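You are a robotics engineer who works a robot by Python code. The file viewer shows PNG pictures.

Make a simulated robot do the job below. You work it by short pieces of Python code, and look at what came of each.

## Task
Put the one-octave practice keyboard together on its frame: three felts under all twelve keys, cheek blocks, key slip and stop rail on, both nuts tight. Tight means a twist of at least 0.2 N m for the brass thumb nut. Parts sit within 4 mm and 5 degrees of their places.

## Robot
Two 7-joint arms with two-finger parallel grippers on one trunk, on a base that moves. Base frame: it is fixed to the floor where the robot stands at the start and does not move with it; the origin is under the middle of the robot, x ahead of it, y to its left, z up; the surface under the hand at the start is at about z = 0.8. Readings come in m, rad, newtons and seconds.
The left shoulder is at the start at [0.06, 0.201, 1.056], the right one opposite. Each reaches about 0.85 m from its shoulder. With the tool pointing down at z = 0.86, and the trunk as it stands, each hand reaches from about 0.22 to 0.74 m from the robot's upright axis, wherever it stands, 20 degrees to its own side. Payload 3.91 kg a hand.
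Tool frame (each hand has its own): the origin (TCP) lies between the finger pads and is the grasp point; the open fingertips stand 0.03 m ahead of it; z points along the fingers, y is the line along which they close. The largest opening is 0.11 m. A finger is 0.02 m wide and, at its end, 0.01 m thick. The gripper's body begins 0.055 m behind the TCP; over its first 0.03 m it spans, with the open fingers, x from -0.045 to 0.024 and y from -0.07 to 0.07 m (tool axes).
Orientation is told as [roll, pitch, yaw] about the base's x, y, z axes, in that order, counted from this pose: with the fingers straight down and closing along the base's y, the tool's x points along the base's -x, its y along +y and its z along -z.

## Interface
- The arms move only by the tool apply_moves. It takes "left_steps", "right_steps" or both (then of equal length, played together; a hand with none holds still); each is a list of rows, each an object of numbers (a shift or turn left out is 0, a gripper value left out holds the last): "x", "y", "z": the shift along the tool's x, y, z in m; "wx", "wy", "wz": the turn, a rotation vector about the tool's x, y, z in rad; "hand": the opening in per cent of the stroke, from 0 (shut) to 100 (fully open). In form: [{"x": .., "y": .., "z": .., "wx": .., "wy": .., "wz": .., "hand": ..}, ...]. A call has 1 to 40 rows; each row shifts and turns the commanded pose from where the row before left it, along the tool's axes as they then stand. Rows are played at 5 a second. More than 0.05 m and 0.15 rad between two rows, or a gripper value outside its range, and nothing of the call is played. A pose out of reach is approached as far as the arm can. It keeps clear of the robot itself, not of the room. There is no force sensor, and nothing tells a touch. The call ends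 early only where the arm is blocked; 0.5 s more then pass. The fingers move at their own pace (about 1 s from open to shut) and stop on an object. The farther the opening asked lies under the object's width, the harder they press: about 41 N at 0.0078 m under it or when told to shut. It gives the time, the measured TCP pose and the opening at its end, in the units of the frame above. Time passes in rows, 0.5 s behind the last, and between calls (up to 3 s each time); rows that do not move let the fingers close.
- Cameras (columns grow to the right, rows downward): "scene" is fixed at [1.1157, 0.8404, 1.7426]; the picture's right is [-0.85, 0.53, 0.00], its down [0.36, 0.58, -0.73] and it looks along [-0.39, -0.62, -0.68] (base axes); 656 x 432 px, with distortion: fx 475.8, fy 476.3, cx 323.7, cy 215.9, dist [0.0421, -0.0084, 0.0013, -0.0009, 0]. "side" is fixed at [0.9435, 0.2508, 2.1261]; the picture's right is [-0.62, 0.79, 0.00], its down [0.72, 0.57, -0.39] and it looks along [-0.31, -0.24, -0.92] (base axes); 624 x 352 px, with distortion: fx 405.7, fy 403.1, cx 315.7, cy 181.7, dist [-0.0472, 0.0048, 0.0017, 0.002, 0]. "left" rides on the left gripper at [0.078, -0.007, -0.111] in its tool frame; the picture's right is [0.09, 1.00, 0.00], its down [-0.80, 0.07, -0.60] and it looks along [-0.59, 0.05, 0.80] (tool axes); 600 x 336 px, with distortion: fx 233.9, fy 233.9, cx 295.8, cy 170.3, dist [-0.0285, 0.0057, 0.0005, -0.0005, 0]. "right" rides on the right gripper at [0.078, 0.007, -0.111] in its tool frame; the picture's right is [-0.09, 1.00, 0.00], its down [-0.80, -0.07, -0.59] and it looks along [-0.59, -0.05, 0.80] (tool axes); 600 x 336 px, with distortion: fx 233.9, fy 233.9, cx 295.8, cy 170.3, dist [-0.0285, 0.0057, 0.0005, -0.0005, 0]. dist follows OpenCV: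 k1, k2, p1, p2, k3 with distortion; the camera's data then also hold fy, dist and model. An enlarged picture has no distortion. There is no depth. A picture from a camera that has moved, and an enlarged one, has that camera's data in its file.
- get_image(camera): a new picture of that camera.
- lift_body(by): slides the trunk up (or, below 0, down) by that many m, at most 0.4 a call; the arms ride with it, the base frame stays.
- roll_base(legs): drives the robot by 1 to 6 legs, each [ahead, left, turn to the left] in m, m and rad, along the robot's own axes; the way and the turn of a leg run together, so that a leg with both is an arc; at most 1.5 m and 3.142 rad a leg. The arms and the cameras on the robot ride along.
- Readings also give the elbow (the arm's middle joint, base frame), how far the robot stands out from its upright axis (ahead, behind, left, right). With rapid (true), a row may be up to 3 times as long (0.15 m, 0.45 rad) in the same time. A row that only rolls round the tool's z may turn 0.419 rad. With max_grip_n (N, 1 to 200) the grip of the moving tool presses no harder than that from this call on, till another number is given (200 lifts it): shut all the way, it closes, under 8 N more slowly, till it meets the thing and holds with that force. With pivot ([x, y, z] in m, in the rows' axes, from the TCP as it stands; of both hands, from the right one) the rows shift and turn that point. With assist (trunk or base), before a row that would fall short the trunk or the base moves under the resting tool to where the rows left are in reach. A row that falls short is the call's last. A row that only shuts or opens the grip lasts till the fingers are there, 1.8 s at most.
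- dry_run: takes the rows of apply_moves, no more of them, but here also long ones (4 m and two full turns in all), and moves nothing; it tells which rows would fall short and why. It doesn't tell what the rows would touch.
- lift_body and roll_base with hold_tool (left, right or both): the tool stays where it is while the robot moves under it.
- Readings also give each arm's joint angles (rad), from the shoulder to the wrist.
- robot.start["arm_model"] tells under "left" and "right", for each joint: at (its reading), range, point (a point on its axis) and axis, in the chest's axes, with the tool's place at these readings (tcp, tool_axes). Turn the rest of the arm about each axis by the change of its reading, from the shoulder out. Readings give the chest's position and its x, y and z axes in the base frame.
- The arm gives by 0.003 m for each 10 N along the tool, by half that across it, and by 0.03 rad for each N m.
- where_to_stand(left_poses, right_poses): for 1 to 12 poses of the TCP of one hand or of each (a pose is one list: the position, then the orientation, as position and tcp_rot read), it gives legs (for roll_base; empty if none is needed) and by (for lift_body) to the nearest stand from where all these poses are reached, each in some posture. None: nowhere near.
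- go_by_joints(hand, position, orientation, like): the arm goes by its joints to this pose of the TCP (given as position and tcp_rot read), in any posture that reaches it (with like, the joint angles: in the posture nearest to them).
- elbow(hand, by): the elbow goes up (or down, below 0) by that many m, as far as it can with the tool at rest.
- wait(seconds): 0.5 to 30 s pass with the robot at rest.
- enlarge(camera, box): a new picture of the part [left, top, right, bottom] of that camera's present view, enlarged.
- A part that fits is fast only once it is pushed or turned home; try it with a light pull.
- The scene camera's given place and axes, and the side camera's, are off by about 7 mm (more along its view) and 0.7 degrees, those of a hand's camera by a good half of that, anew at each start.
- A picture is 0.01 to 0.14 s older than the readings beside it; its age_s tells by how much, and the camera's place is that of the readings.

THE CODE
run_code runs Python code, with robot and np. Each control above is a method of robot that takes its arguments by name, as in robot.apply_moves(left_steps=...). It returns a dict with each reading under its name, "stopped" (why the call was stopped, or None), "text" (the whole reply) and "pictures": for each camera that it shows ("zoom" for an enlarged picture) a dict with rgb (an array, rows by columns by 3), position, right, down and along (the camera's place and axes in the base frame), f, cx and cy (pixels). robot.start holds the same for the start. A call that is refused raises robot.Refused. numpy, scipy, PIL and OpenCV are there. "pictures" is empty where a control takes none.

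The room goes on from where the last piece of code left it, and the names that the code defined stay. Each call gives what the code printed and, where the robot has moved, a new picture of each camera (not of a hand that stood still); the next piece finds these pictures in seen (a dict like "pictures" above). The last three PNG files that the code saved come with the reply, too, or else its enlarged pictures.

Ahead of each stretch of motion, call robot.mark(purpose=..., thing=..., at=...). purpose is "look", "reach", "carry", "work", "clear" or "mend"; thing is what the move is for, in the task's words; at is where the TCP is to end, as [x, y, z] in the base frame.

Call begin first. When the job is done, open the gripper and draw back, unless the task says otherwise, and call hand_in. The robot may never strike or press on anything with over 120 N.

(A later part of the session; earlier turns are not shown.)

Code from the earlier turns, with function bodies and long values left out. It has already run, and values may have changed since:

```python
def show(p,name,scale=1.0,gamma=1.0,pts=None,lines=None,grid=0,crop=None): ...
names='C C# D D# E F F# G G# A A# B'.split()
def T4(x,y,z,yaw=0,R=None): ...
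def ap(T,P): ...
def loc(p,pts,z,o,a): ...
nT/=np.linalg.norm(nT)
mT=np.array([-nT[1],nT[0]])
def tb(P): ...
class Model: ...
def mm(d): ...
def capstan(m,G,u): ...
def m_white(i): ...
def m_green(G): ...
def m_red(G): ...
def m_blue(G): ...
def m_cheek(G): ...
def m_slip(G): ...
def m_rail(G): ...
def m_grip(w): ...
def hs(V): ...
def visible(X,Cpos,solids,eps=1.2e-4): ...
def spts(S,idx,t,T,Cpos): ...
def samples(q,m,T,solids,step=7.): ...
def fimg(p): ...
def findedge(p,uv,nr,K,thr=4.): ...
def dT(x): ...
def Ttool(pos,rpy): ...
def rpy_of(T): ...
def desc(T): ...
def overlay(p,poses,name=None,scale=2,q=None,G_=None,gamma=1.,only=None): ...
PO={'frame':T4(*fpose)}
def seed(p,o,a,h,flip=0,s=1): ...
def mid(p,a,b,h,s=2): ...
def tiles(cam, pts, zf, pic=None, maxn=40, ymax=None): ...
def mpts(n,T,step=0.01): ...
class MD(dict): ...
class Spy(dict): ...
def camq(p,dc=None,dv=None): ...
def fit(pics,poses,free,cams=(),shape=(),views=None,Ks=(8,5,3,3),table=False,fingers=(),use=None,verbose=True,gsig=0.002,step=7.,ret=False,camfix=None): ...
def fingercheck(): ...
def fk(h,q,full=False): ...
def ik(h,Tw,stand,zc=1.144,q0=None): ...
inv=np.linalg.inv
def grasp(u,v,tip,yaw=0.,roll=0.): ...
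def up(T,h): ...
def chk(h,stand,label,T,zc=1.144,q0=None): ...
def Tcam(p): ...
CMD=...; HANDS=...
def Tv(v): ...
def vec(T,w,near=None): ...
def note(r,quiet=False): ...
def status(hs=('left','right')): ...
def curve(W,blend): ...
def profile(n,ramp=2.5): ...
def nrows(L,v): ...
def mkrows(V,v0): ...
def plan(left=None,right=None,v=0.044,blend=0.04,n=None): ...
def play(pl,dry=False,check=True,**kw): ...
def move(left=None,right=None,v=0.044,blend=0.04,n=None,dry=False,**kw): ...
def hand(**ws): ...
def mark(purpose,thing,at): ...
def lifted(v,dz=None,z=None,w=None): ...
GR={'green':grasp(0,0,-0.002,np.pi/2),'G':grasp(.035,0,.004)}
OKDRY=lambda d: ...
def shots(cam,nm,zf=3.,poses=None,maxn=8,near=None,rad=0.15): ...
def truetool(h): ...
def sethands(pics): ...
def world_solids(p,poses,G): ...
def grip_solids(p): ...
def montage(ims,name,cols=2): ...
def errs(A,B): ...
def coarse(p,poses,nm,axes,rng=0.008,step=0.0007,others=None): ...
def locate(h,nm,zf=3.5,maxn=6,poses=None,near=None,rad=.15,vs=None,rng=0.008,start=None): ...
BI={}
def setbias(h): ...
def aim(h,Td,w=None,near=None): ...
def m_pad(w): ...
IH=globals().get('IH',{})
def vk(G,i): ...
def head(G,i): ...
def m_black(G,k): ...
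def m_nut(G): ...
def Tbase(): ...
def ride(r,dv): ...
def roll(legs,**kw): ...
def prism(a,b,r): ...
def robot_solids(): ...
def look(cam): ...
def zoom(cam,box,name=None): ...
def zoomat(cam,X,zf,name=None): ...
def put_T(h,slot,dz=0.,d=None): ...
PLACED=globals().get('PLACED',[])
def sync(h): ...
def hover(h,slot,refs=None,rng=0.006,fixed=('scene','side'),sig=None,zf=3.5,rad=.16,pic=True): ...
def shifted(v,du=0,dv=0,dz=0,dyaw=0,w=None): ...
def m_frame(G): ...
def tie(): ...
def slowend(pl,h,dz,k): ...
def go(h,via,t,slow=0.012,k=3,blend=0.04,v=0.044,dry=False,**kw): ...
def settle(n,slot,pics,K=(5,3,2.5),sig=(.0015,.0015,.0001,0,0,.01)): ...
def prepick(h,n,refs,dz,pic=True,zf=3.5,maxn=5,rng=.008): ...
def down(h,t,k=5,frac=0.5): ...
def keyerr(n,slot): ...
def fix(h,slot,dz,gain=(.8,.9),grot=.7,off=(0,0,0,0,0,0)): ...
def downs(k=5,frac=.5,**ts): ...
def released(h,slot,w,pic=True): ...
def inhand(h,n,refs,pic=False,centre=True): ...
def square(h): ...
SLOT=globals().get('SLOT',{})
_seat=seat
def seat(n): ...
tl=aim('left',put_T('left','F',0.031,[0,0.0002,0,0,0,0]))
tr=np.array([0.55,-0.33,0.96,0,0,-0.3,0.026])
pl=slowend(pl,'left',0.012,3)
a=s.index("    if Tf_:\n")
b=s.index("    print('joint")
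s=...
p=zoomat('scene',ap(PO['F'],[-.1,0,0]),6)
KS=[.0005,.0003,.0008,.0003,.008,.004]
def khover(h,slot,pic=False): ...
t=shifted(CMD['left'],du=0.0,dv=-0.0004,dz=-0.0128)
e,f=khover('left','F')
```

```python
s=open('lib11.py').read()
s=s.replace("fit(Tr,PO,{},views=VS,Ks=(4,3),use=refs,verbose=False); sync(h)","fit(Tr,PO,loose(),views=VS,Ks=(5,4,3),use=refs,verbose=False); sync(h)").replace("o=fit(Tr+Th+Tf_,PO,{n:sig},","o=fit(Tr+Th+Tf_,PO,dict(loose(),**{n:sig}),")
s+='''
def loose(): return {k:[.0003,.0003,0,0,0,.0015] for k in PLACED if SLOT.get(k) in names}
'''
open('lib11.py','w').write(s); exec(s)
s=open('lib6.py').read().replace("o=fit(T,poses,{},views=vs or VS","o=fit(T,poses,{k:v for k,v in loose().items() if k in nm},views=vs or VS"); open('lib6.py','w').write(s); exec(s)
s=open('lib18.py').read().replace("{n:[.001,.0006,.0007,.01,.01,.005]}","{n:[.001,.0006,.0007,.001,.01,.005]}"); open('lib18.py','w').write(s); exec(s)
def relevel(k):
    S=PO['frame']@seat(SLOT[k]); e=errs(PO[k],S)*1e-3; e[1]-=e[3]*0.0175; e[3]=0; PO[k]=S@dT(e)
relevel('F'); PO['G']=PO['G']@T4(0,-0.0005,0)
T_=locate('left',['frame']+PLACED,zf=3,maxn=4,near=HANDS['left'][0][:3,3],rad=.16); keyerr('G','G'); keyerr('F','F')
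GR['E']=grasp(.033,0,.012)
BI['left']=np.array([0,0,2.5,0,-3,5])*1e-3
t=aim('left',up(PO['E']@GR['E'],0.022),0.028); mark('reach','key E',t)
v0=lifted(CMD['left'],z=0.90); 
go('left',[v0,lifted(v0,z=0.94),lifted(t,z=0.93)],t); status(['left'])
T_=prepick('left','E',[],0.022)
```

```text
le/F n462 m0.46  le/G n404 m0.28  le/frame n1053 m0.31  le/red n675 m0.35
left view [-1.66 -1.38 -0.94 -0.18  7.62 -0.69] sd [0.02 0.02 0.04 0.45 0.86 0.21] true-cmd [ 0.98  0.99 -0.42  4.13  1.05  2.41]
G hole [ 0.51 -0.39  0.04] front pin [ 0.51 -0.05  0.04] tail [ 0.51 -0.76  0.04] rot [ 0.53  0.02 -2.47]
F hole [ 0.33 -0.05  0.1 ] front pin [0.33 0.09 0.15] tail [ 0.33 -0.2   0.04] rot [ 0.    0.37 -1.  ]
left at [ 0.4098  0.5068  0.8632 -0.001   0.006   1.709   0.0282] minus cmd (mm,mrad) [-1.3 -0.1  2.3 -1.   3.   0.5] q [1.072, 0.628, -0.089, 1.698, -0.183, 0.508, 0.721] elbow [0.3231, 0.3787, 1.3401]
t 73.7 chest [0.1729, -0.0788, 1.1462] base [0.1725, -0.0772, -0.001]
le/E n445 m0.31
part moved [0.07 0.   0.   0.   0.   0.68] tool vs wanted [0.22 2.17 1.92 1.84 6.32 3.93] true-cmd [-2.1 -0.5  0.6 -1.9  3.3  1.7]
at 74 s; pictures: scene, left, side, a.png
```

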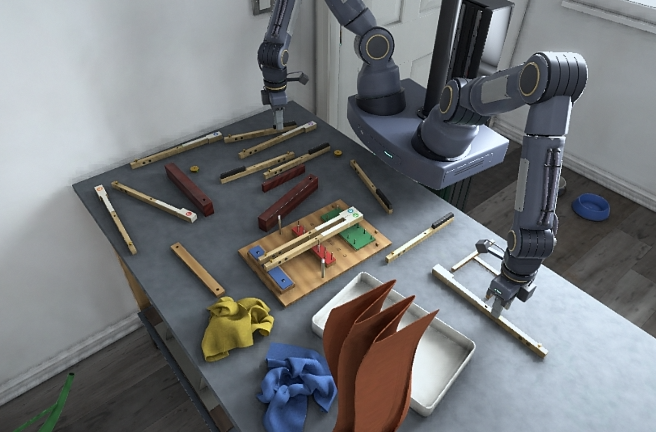

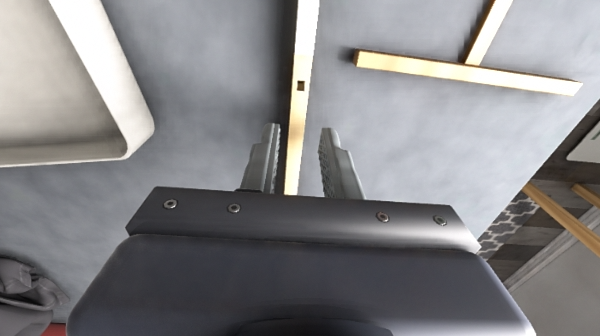

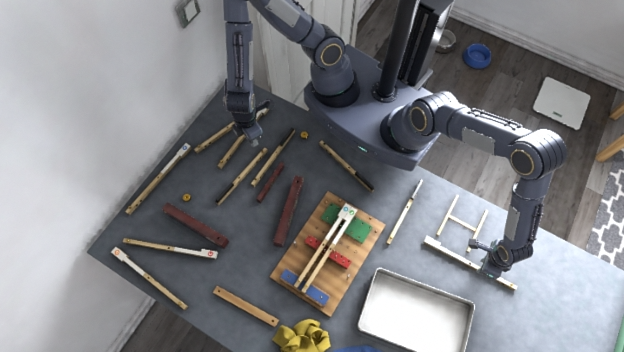

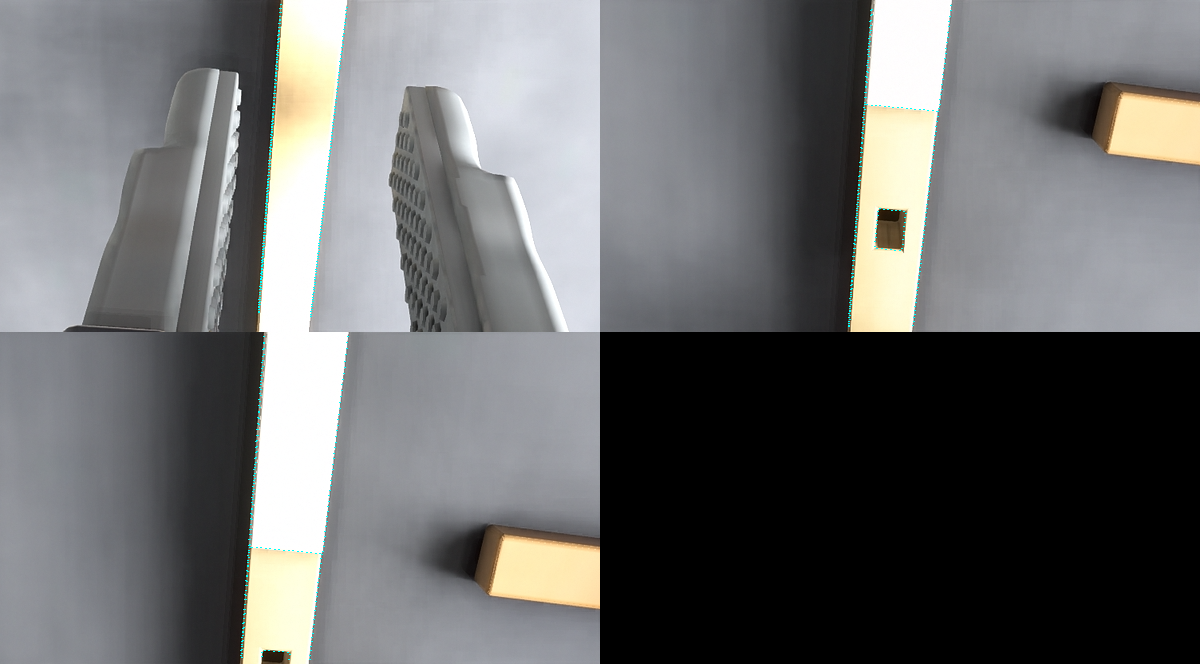

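```python
def tipsview(h,name,cam='scene',gamma=1.0,zf=9):
    T=truetool(h); w=HANDS[h][1]/2; p=zoomat(cam,ap(T,[0,0,.02]),zf)
    L=[ap(T,[[-.0097,s*(w+.0006),0],[-.0097,s*(w+.0006),.03],[.0097,s*(w+.0006),.03],[.0097,s*(w+.0006),0]]) for s in (1,-1)]+[ap(T,[[-.008,s*(w+.009),.03],[.008,s*(w+.009),.03]]) for s in (1,-1)]
    show(camq(p),name,2,gamma,lines=L); return p
BI['left'][2]=0.0014; BI['left'][3:5]=[-.001,.001]
t=aim('left',PO['E']@GR['E']); mark('reach','key E',t); down('left',t); status(['left'])
T_=prepick('left','E',[],0.0,pic=False); tipsview('left','a.png',gamma=1.5)
```

```text
left at [ 0.4121  0.5067  0.8426 -0.006  -0.001   1.72    0.0282] minus cmd (mm,mrad) [-1.1 -0.7  2.6 -7.   0.   7.6] q [1.07, 0.681, -0.096, 1.682, -0.18, 0.463, 0.733] elbow [0.3329, 0.3885, 1.3271]
t 75.0 chest [0.173, -0.0787, 1.1462] base [0.1725, -0.0772, -0.001]
le/E n432 m0.62
part moved [ 0.05  0.01 -0.    0.    0.   -0.85] tool vs wanted [ 1.26 -0.44 -2.2   5.28  0.92 -6.6 ] true-cmd [-1.5 -1.6  3.6 -6.3  1.9  7.5]
at 75 s; pictures: scene, left, side, a.png
```

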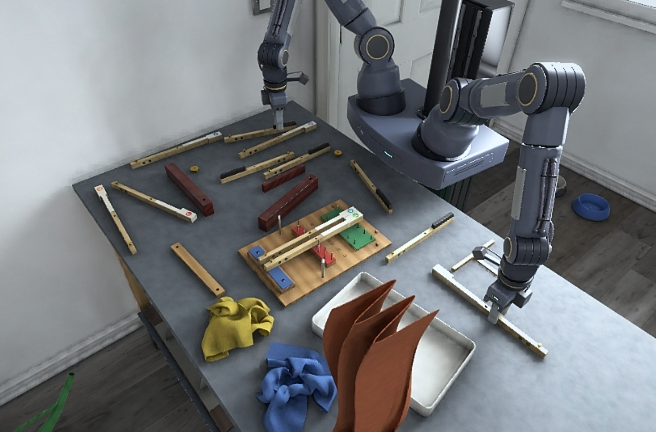

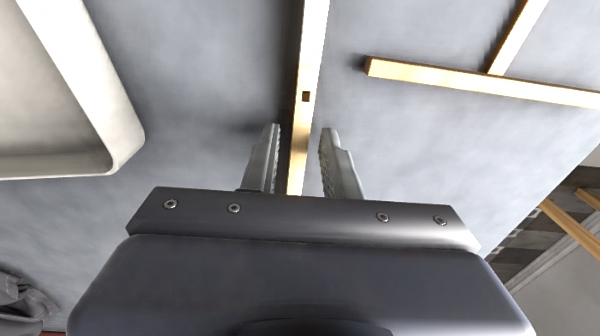

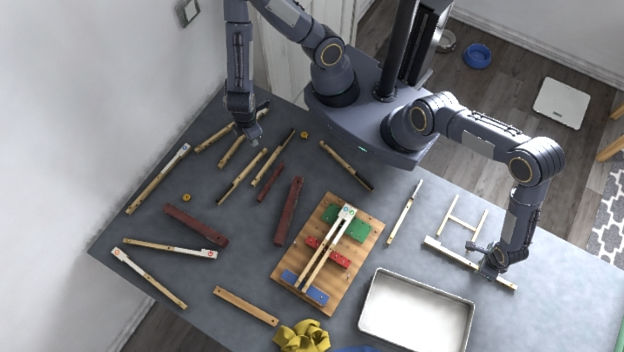

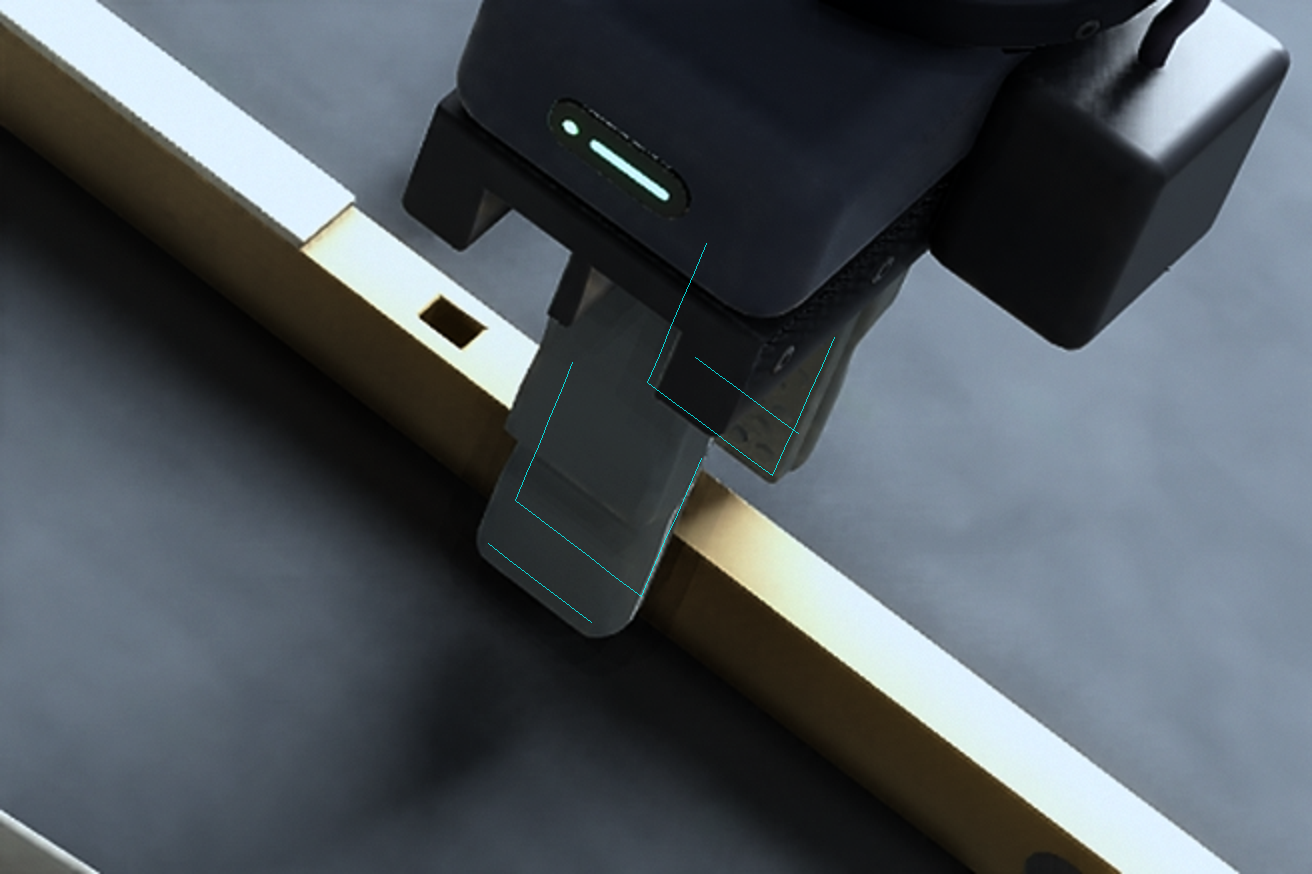

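```python
BI['left'][2]=0.002
hand(left=0.0,max_grip_n=45)
inhand('left','E',[]); square('left'); print(desc(inv(IH['left'][1])))
assert 0.010<HANDS['left'][1]<0.0125
BI['left']=np.array([1.3,1.1,1.2,4,6,2.5])*1e-3
PITCH=-0.030
t=aim('left',put_T('left','E',0.031,[0,0.0002,0,0,PITCH,0])); mark('carry','key E',t)
go('left',[lifted(CMD['left'],z=0.955),lifted(t,z=0.955)],t); status(['left'])
e,f=khover('left','E',pic=True)
```

```text
le/E n307 m0.34
left E grip 0.0111 tool vs planned grasp [ 0.08 -0.07 -2.34  2.16  0.15 -3.62] true-cmd [-1.6 -0.1  3.8 -6.7  0.8  5.9]
[ 0.0329 -0.0001  0.0443  3.1416 -0.0001 -3.138 ]
left at [ 0.6947  0.107   0.9057 -0.006  -0.041   0.104   0.0111] minus cmd (mm,mrad) [ 3.2  0.3  1.3 -1.9 -5.2  7.7] q [0.134, 0.908, 0.209, 1.59, -0.78, 0.77, 0.689] elbow [0.4919, 0.2228, 1.3295]
t 80.3 chest [0.1723, -0.0795, 1.1437] base [0.1725, -0.0772, -0.001]
from grip   [  1.28  -1.21  30.11  -5.15 -32.98   4.89]
fixed cams  [  0.93  -1.31  31.16  -5.19 -39.01   6.44]
le/E n758 m0.36  le/F n447 m0.46  le/G n961 m0.27  le/blue n20 m0.68  le/frame n1460 m0.32  le/red n998 m0.39  sc/E n348 m0.27  sc/F n242 m0.27  sc/G n185 m0.41  sc/blue n71 m0.25  sc/frame n612 m0.27  sc/green n266 m0.39  sc/red n158 m0.48  si/E n84 m0.34  si/F n42 m0.51  si/G n87 m0.63  si/blue n143 m0.41  si/frame n235 m0.54
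width seen 11.94
joint       [  0.87  -1.39  31.08  -5.33 -39.28   6.74] sd [0.03 0.02 0.07 0.3  0.69 0.36]
slip in grip [-0.35 -0.16  1.03 -0.47 -5.78  1.89]
true-cmd [ 2.5  0.1  0.4 -0.9  2.5  7.4] tool in part [ 0.0335 -0.0001  0.0431  3.1411 -0.0059 -3.1399]
E hole [ 0.87 -1.39 31.08] front pin [ 0.98 -2.33 25.67] tail [ 0.75 -0.37 36.97] rot [ -5.33 -39.28   6.74]
at 80 s; pictures: scene, left, side, a.png, b.png
```

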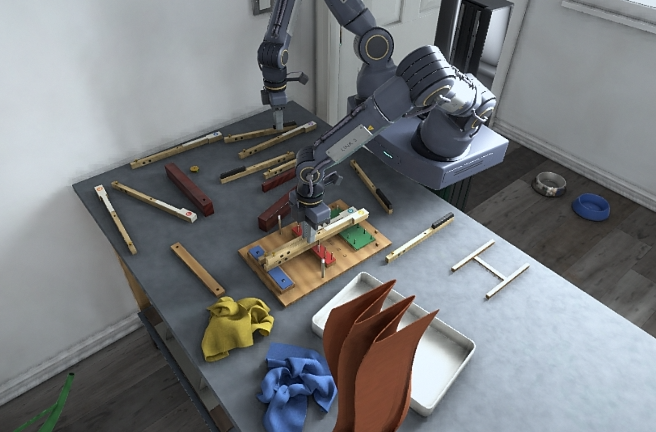

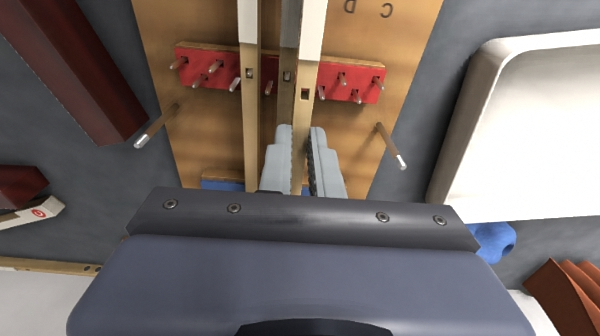

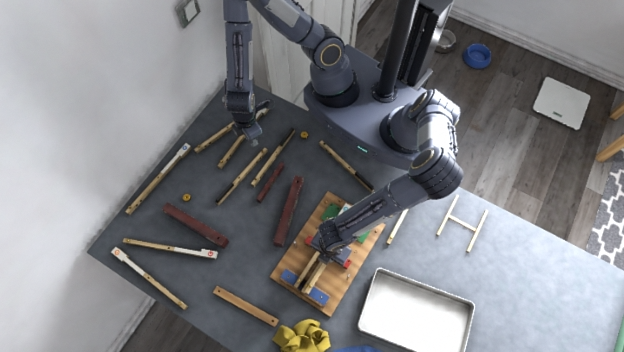

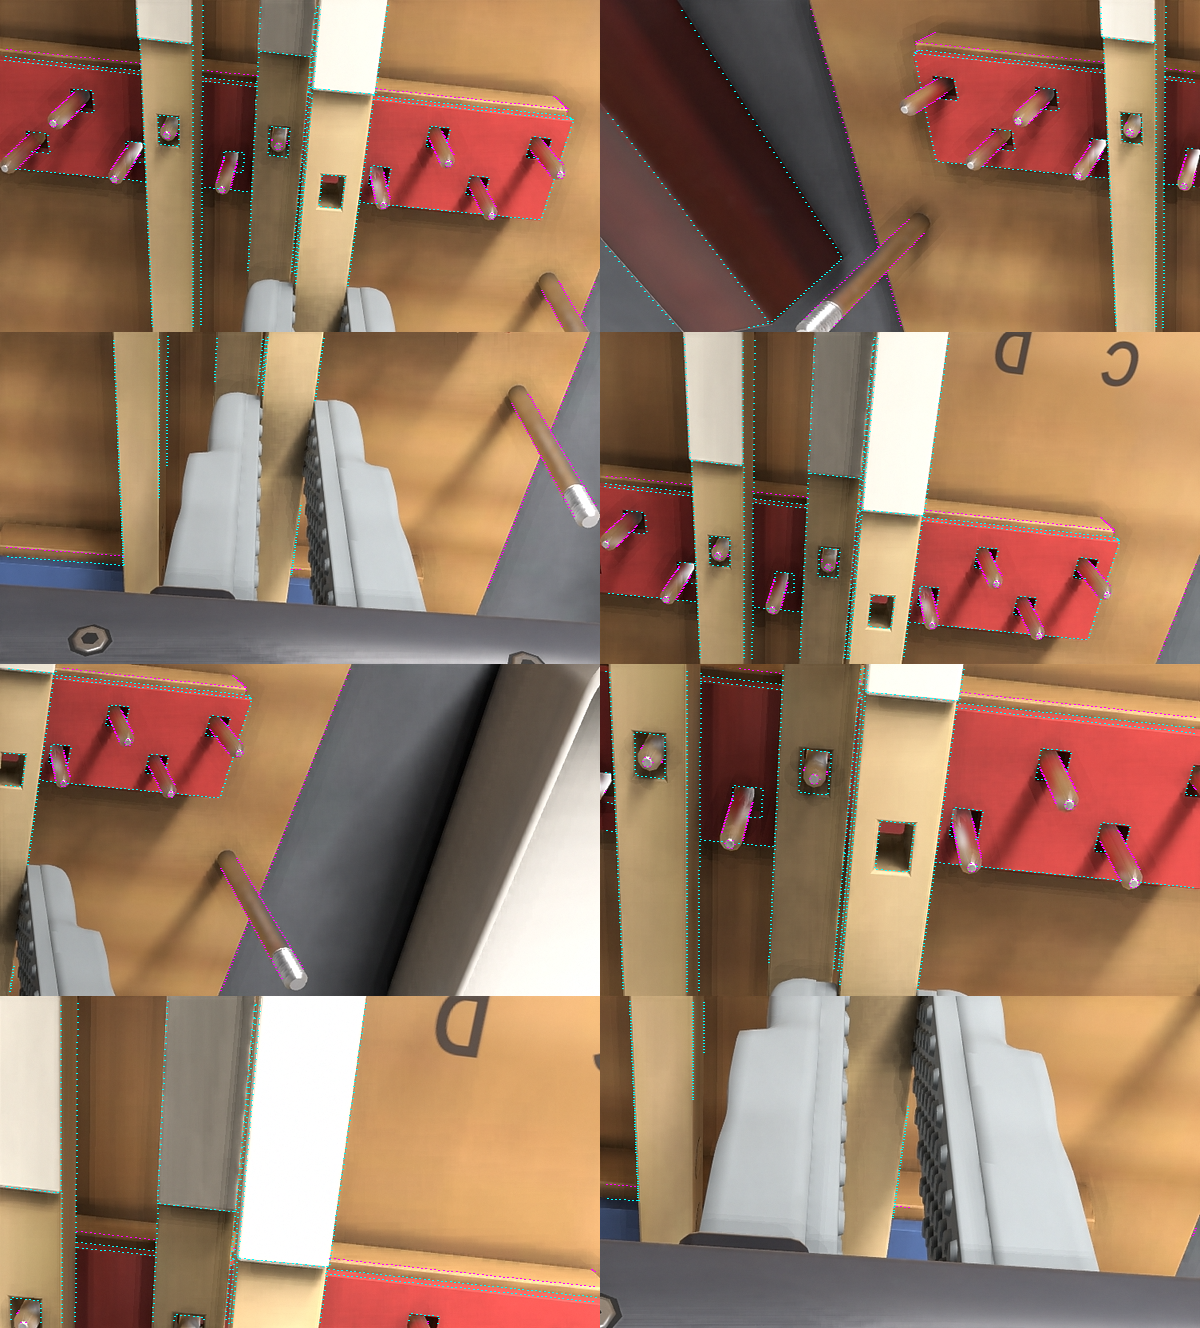

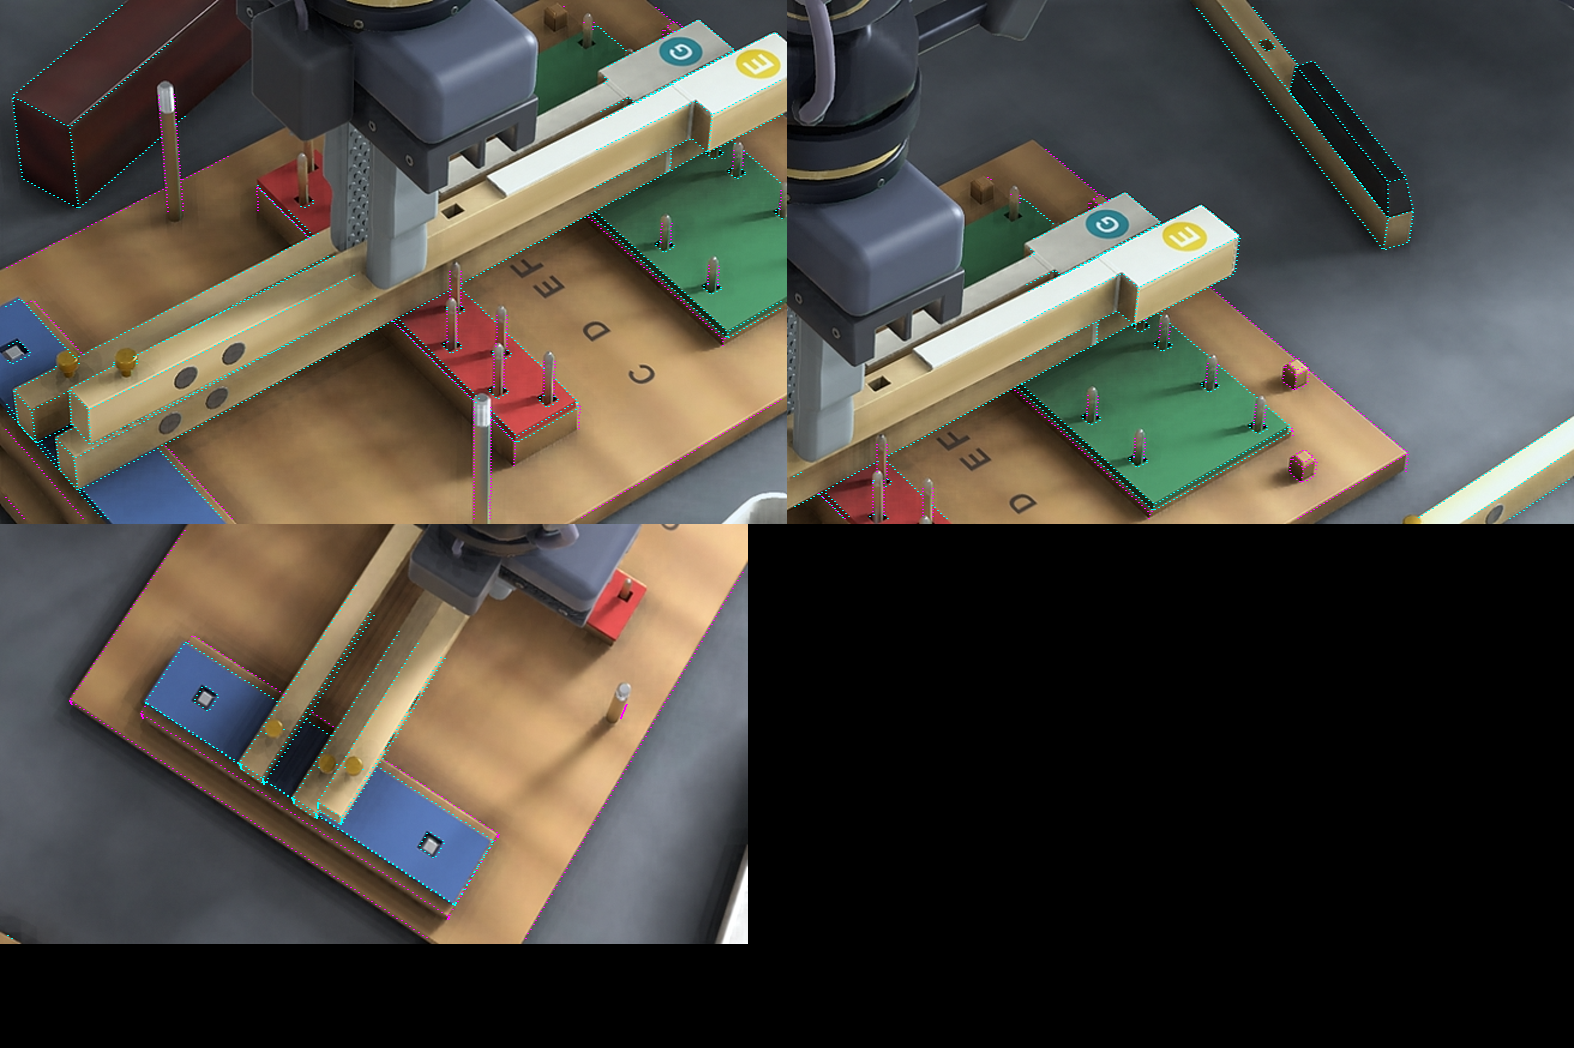

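```python
PITCH=-0.028
t=fix('left','E',0.026,gain=(.8,1.0),grot=.9,off=(0,.0002,0,0,PITCH,-0.001)); mark('carry','key E',t)
down('left',t,k=4,frac=.3); status(['left'])
e,f=khover('left','E')
```

```text
left at [ 0.6941  0.108   0.9006  0.004  -0.03    0.096   0.0111] minus cmd (mm,mrad) [ 3.   0.2  1.6  3.2 -4.3  6.7] q [0.134, 0.92, 0.204, 1.583, -0.782, 0.777, 0.681] elbow [0.4961, 0.2284, 1.3245]
t 81.6 chest [0.1722, -0.0794, 1.1437] base [0.1725, -0.0772, -0.001]
from grip   [ -0.78   1.6   26.21   2.8  -27.48  -2.06]
fixed cams  [ -0.98   1.47  26.07   2.77 -27.95  -2.01]
le/E n780 m0.39  le/F n789 m0.42  le/G n941 m0.23  le/frame n1461 m0.34  le/red n968 m0.38  sc/E n350 m0.22  sc/F n172 m0.58  sc/G n203 m0.46  sc/blue n67 m0.12  sc/frame n599 m0.28  sc/green n271 m0.55  sc/red n151 m0.63  si/E n82 m0.52  si/F n64 m0.55  si/G n88 m0.50  si/blue n147 m0.39  si/frame n229 m0.53
width seen 11.94
joint       [ -0.8    1.56  26.23   2.64 -28.05  -1.93] sd [0.03 0.02 0.07 0.3  0.7  0.37]
slip in grip [-0.02 -0.02  0.04 -0.54 -1.11  0.06]
true-cmd [1.5 1.2 0.5 2.3 4.7 5.6] tool in part [ 0.0336 -0.      0.043   3.141  -0.007  -3.1399]
E hole [-0.8   1.56 26.23] front pin [-0.75  1.83 22.36] tail [-0.86  1.26 30.44] rot [  2.64 -28.05  -1.93]
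at 82 s; pictures: scene, left, side, 849_zoom.png, 850_zoom.png, 852_zoom.png
```

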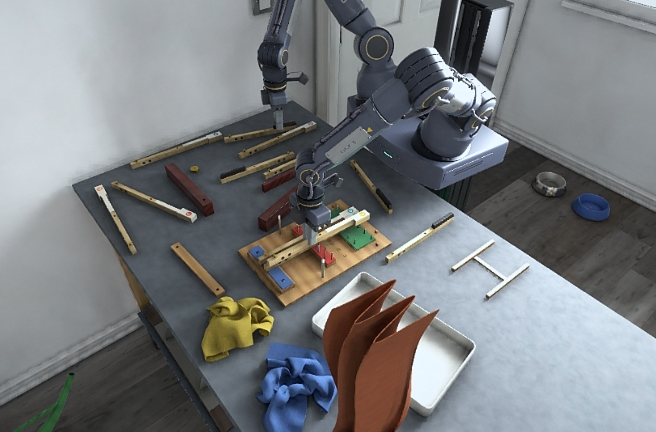

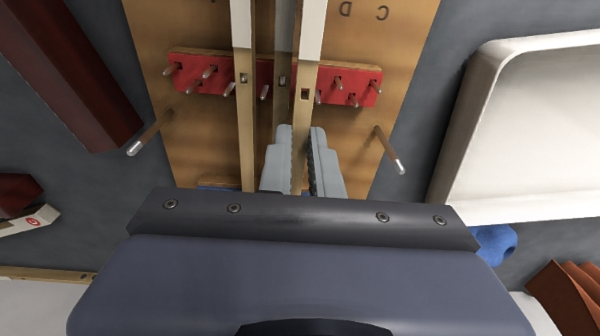

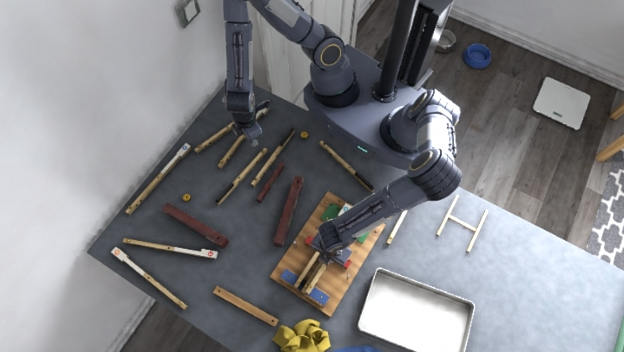

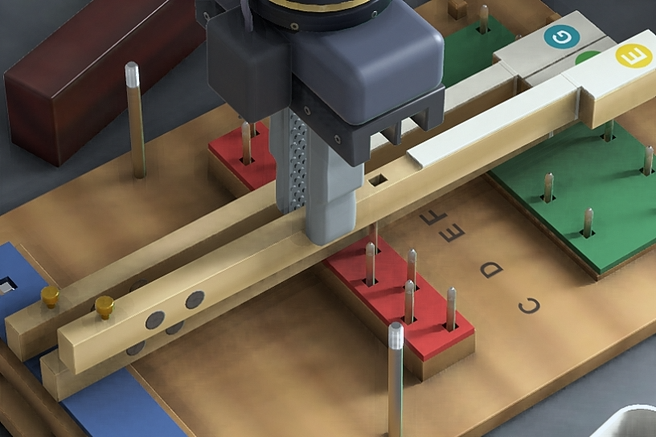

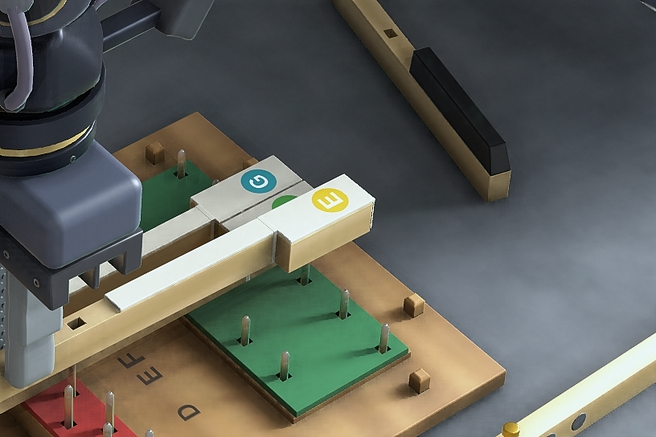

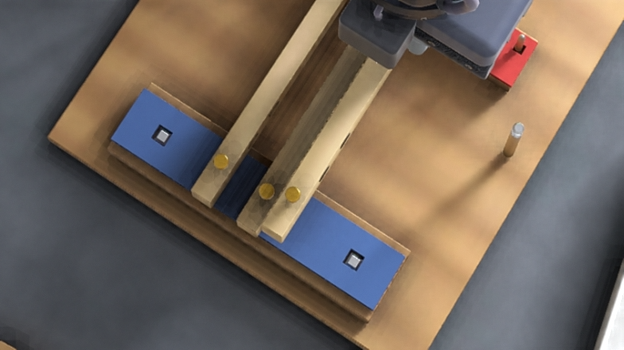

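```python
t=shifted(CMD['left'],du=0.0004,dv=-0.0012,dz=-0.009); mark('carry','key E',t)
down('left',t,k=5,frac=.2); status(['left'])
e,f=khover('left','E')
p=zoomat('scene',ap(PO['E'],[-.1,0,0]),6); show(p,'a.png',1.5)
```

```text
left at [ 0.6941  0.1067  0.8911  0.004  -0.03    0.096   0.0111] minus cmd (mm,mrad) [ 2.4  0.   1.1  3.2 -4.3  6.7] q [0.131, 0.939, 0.195, 1.576, -0.789, 0.763, 0.688] elbow [0.4997, 0.2275, 1.3201]
t 83.2 chest [0.1723, -0.0795, 1.1437] base [0.1725, -0.0772, -0.001]
from grip   [ -0.55  -0.25  18.06   2.59 -29.94  -1.72]
fixed cams  [ -0.52  -0.39  17.78   2.57 -27.8   -1.81]
le/E n771 m0.33  le/F n521 m0.37  le/G n823 m0.24  le/frame n1436 m0.34  le/red n929 m0.36  sc/E n350 m0.26  sc/F n136 m0.43  sc/G n209 m0.46  sc/blue n74 m0.13  sc/frame n580 m0.28  sc/green n272 m0.47  sc/red n151 m0.52  si/E n81 m0.46  si/F n43 m0.27  si/G n88 m0.54  si/blue n148 m0.34  si/frame n230 m0.56
width seen 11.94
joint       [ -0.46  -0.3   17.89   2.51 -28.36  -1.33] sd [0.03 0.02 0.07 0.3  0.69 0.38]
slip in grip [ 0.07 -0.01 -0.12 -0.46 -0.38  0.19]
true-cmd [1.5 0.6 1.3 2.1 4.8 6.1] tool in part [ 0.0335 -0.      0.0432  3.1411 -0.0074 -3.1401]
E hole [-0.46 -0.3  17.89] front pin [-0.4  -0.11 13.98] tail [-0.52 -0.5  22.15] rot [  2.51 -28.36  -1.33]
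at 83 s; pictures: scene, left, side, a.png
```

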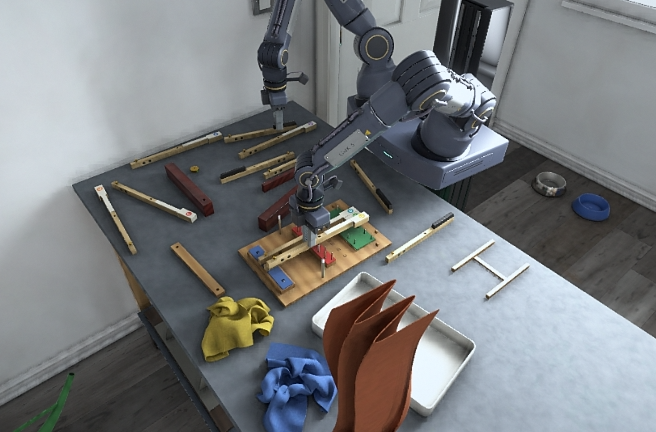

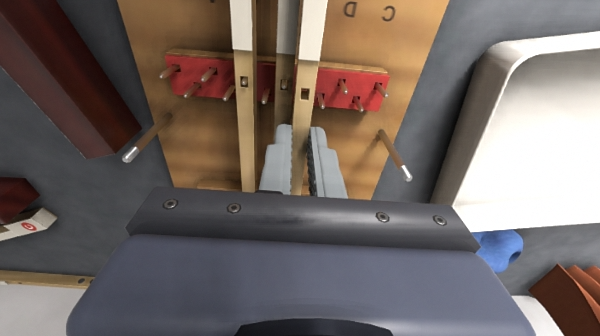

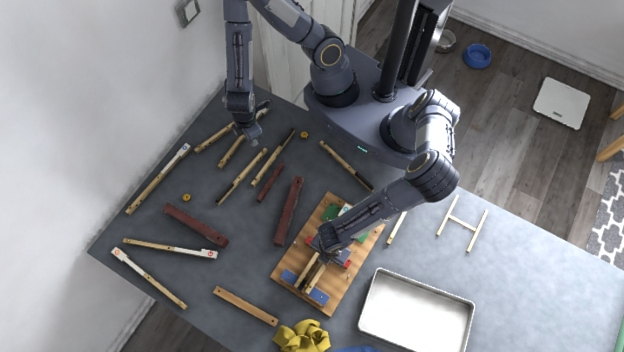

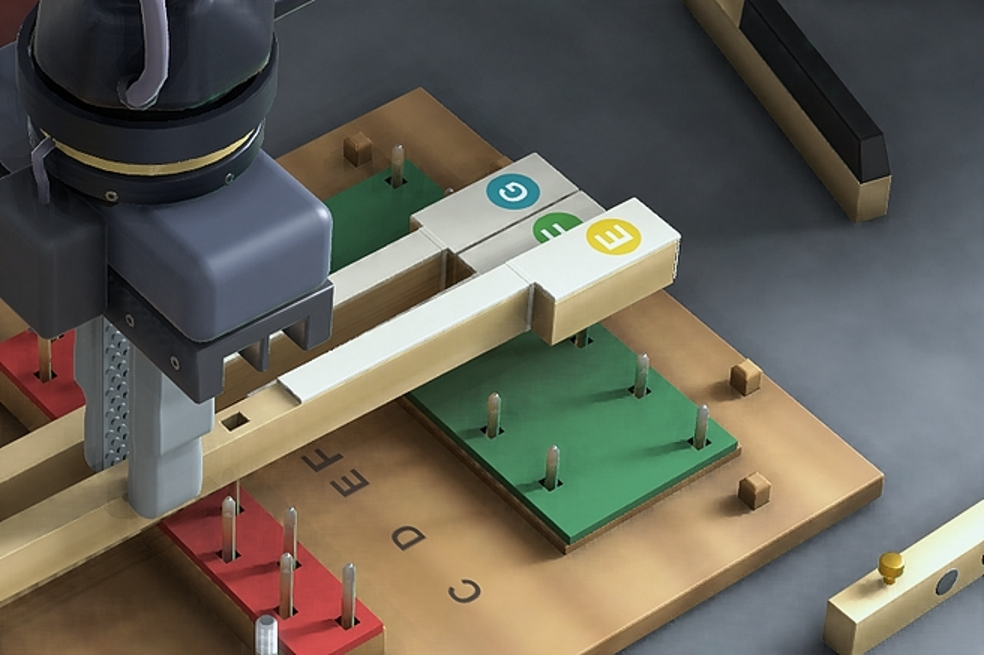

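```python
t=shifted(CMD['left'],du=0.0,dv=0.0003,dz=-0.0133); mark('carry','key E',t)
down('left',t,k=5,frac=.3); status(['left'])
e,f=khover('left','E'); assert e[2]<6.5 and f[2]<2.8 and abs(f[1])<1
released('left','E',0.020)
```

```text
left at [ 0.692   0.1077  0.8776  0.     -0.03    0.096   0.0111] minus cmd (mm,mrad) [ 0.4  0.7  0.9 -0.8 -4.3  6.7] q [0.138, 0.969, 0.182, 1.571, -0.796, 0.735, 0.691] elbow [0.5062, 0.2236, 1.311]
t 84.5 chest [0.1722, -0.0797, 1.1437] base [0.1725, -0.0772, -0.001]
from grip   [ -0.83   0.49   4.1   -0.04 -28.52  -0.04]
fixed cams  [ -0.95   0.44   4.27  -0.06 -26.68  -0.06]
le/E n713 m0.32  le/F n512 m0.31  le/G n814 m0.25  le/frame n1507 m0.34  le/red n884 m0.40  sc/E n351 m0.23  sc/F n194 m0.41  sc/G n220 m0.43  sc/blue n88 m0.24  sc/frame n552 m0.23  sc/green n215 m0.48  sc/red n136 m0.47  si/E n82 m0.38  si/F n79 m0.56  si/G n87 m0.55  si/blue n147 m0.39  si/frame n230 m0.47
width seen 11.98
joint       [ -0.89   0.42   4.27  -0.11 -27.19   0.39] sd [0.03 0.02 0.06 0.3  0.69 0.36]
slip in grip [-0.04 -0.05  0.21 -0.35 -0.7   0.38]
true-cmd [ 1.1  1.2  0.7 -0.6  6.6  7.4] tool in part [ 0.0336 -0.      0.0429  3.1412 -0.0081 -3.1405]
E hole [-0.89  0.42  4.27] front pin [-0.84  0.37  0.52] tail [-0.95  0.48  8.35] rot [ -0.11 -27.19   0.39]
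le/F n300 m0.22  le/G n387 m0.33  le/frame n888 m0.33  le/red n432 m0.38
left view [-2.49 -1.29 -0.64 -1.38  6.03 -0.48] sd [0.04 0.03 0.05 0.49 0.98 0.24] true-cmd [ 1.13  2.1   1.01 -1.86  6.49  8.19]
le/E n340 m0.70  sc/E n357 m0.29  si/E n82 m0.52
E hole [-0.78  0.29  0.08] front pin [-0.78 -0.05  0.07] tail [-0.78  0.65  0.1 ] rot [-1.14 -0.11  2.43]
at 85 s; pictures: scene, left, side, c.png
```

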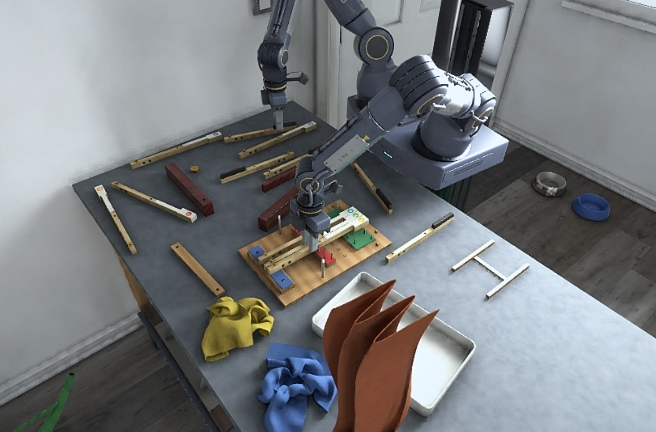

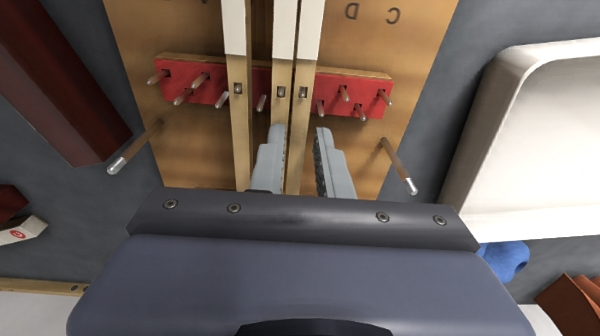

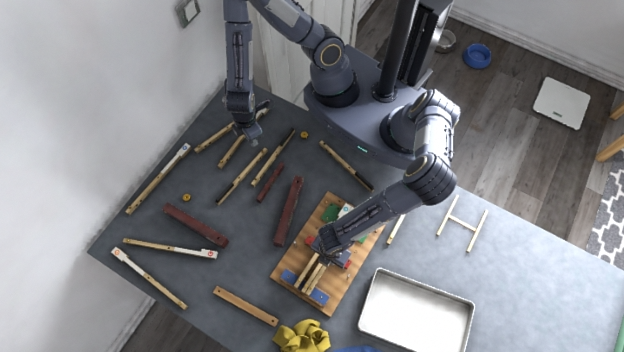

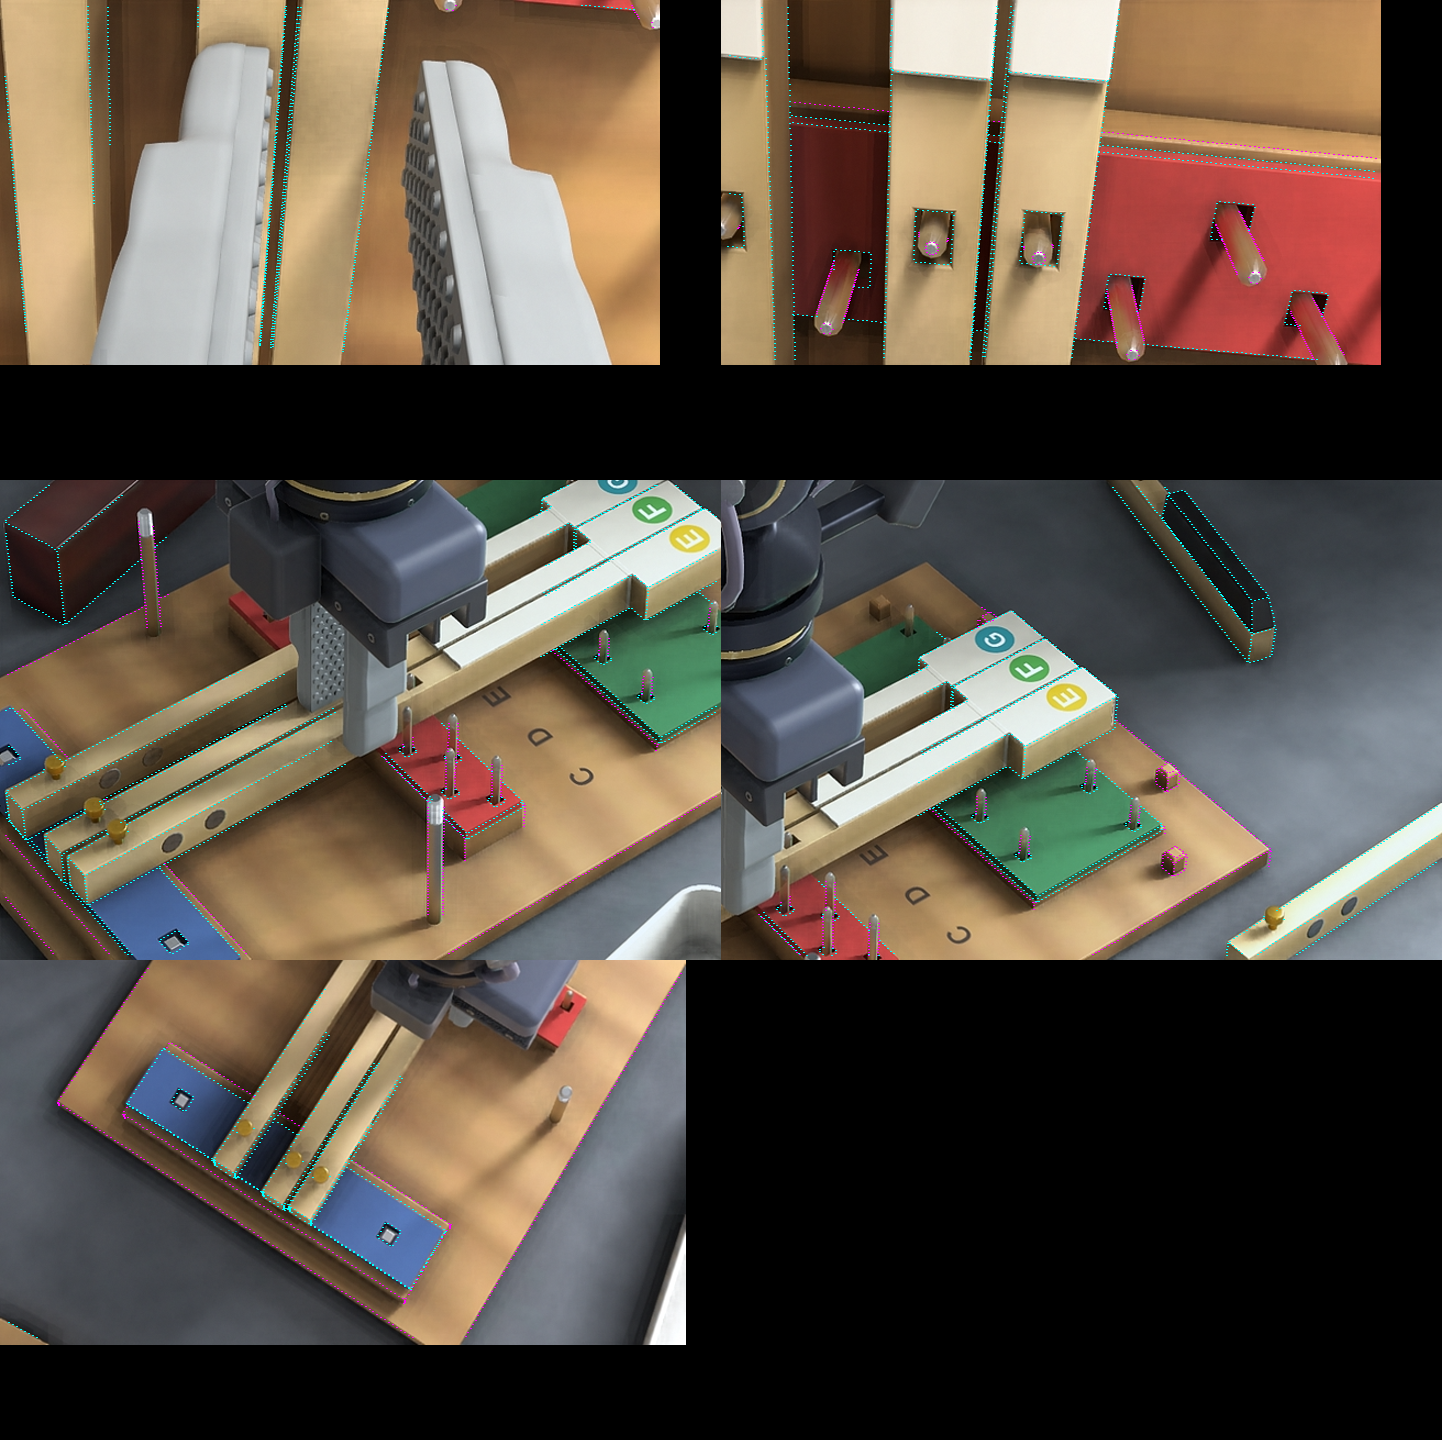

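```python
Tc=Tbase(); Tb0=T4(Tc[0,3],Tc[1,3],0,0)
def colines(x0,x1,w,zs): return [ap(Tb0,Model.R4(x0,x1,-w,w,z)+[(x0,-w,z)]) for z in zs]
edge=[np.array([[*(0.2287*nT+m*mT),0.7995] for m in (-0.69,0.6)])]
p=zoom('side',[340,0,470,180]); show(camq(p),'a.png',2,0.6,lines=colines(-.25,-.09,.08,[1.0,1.3])+edge+colines(-.08,.145,.225,[0.99]))
p=zoom('scene',[400,130,530,235]); show(camq(p),'b.png',2,0.5,lines=colines(-.25,-.09,.08,[0.6,0.8])+edge+colines(-.08,.145,.225,[0.905]))
```

```text
at 85 s; pictures: a.png, b.png
```

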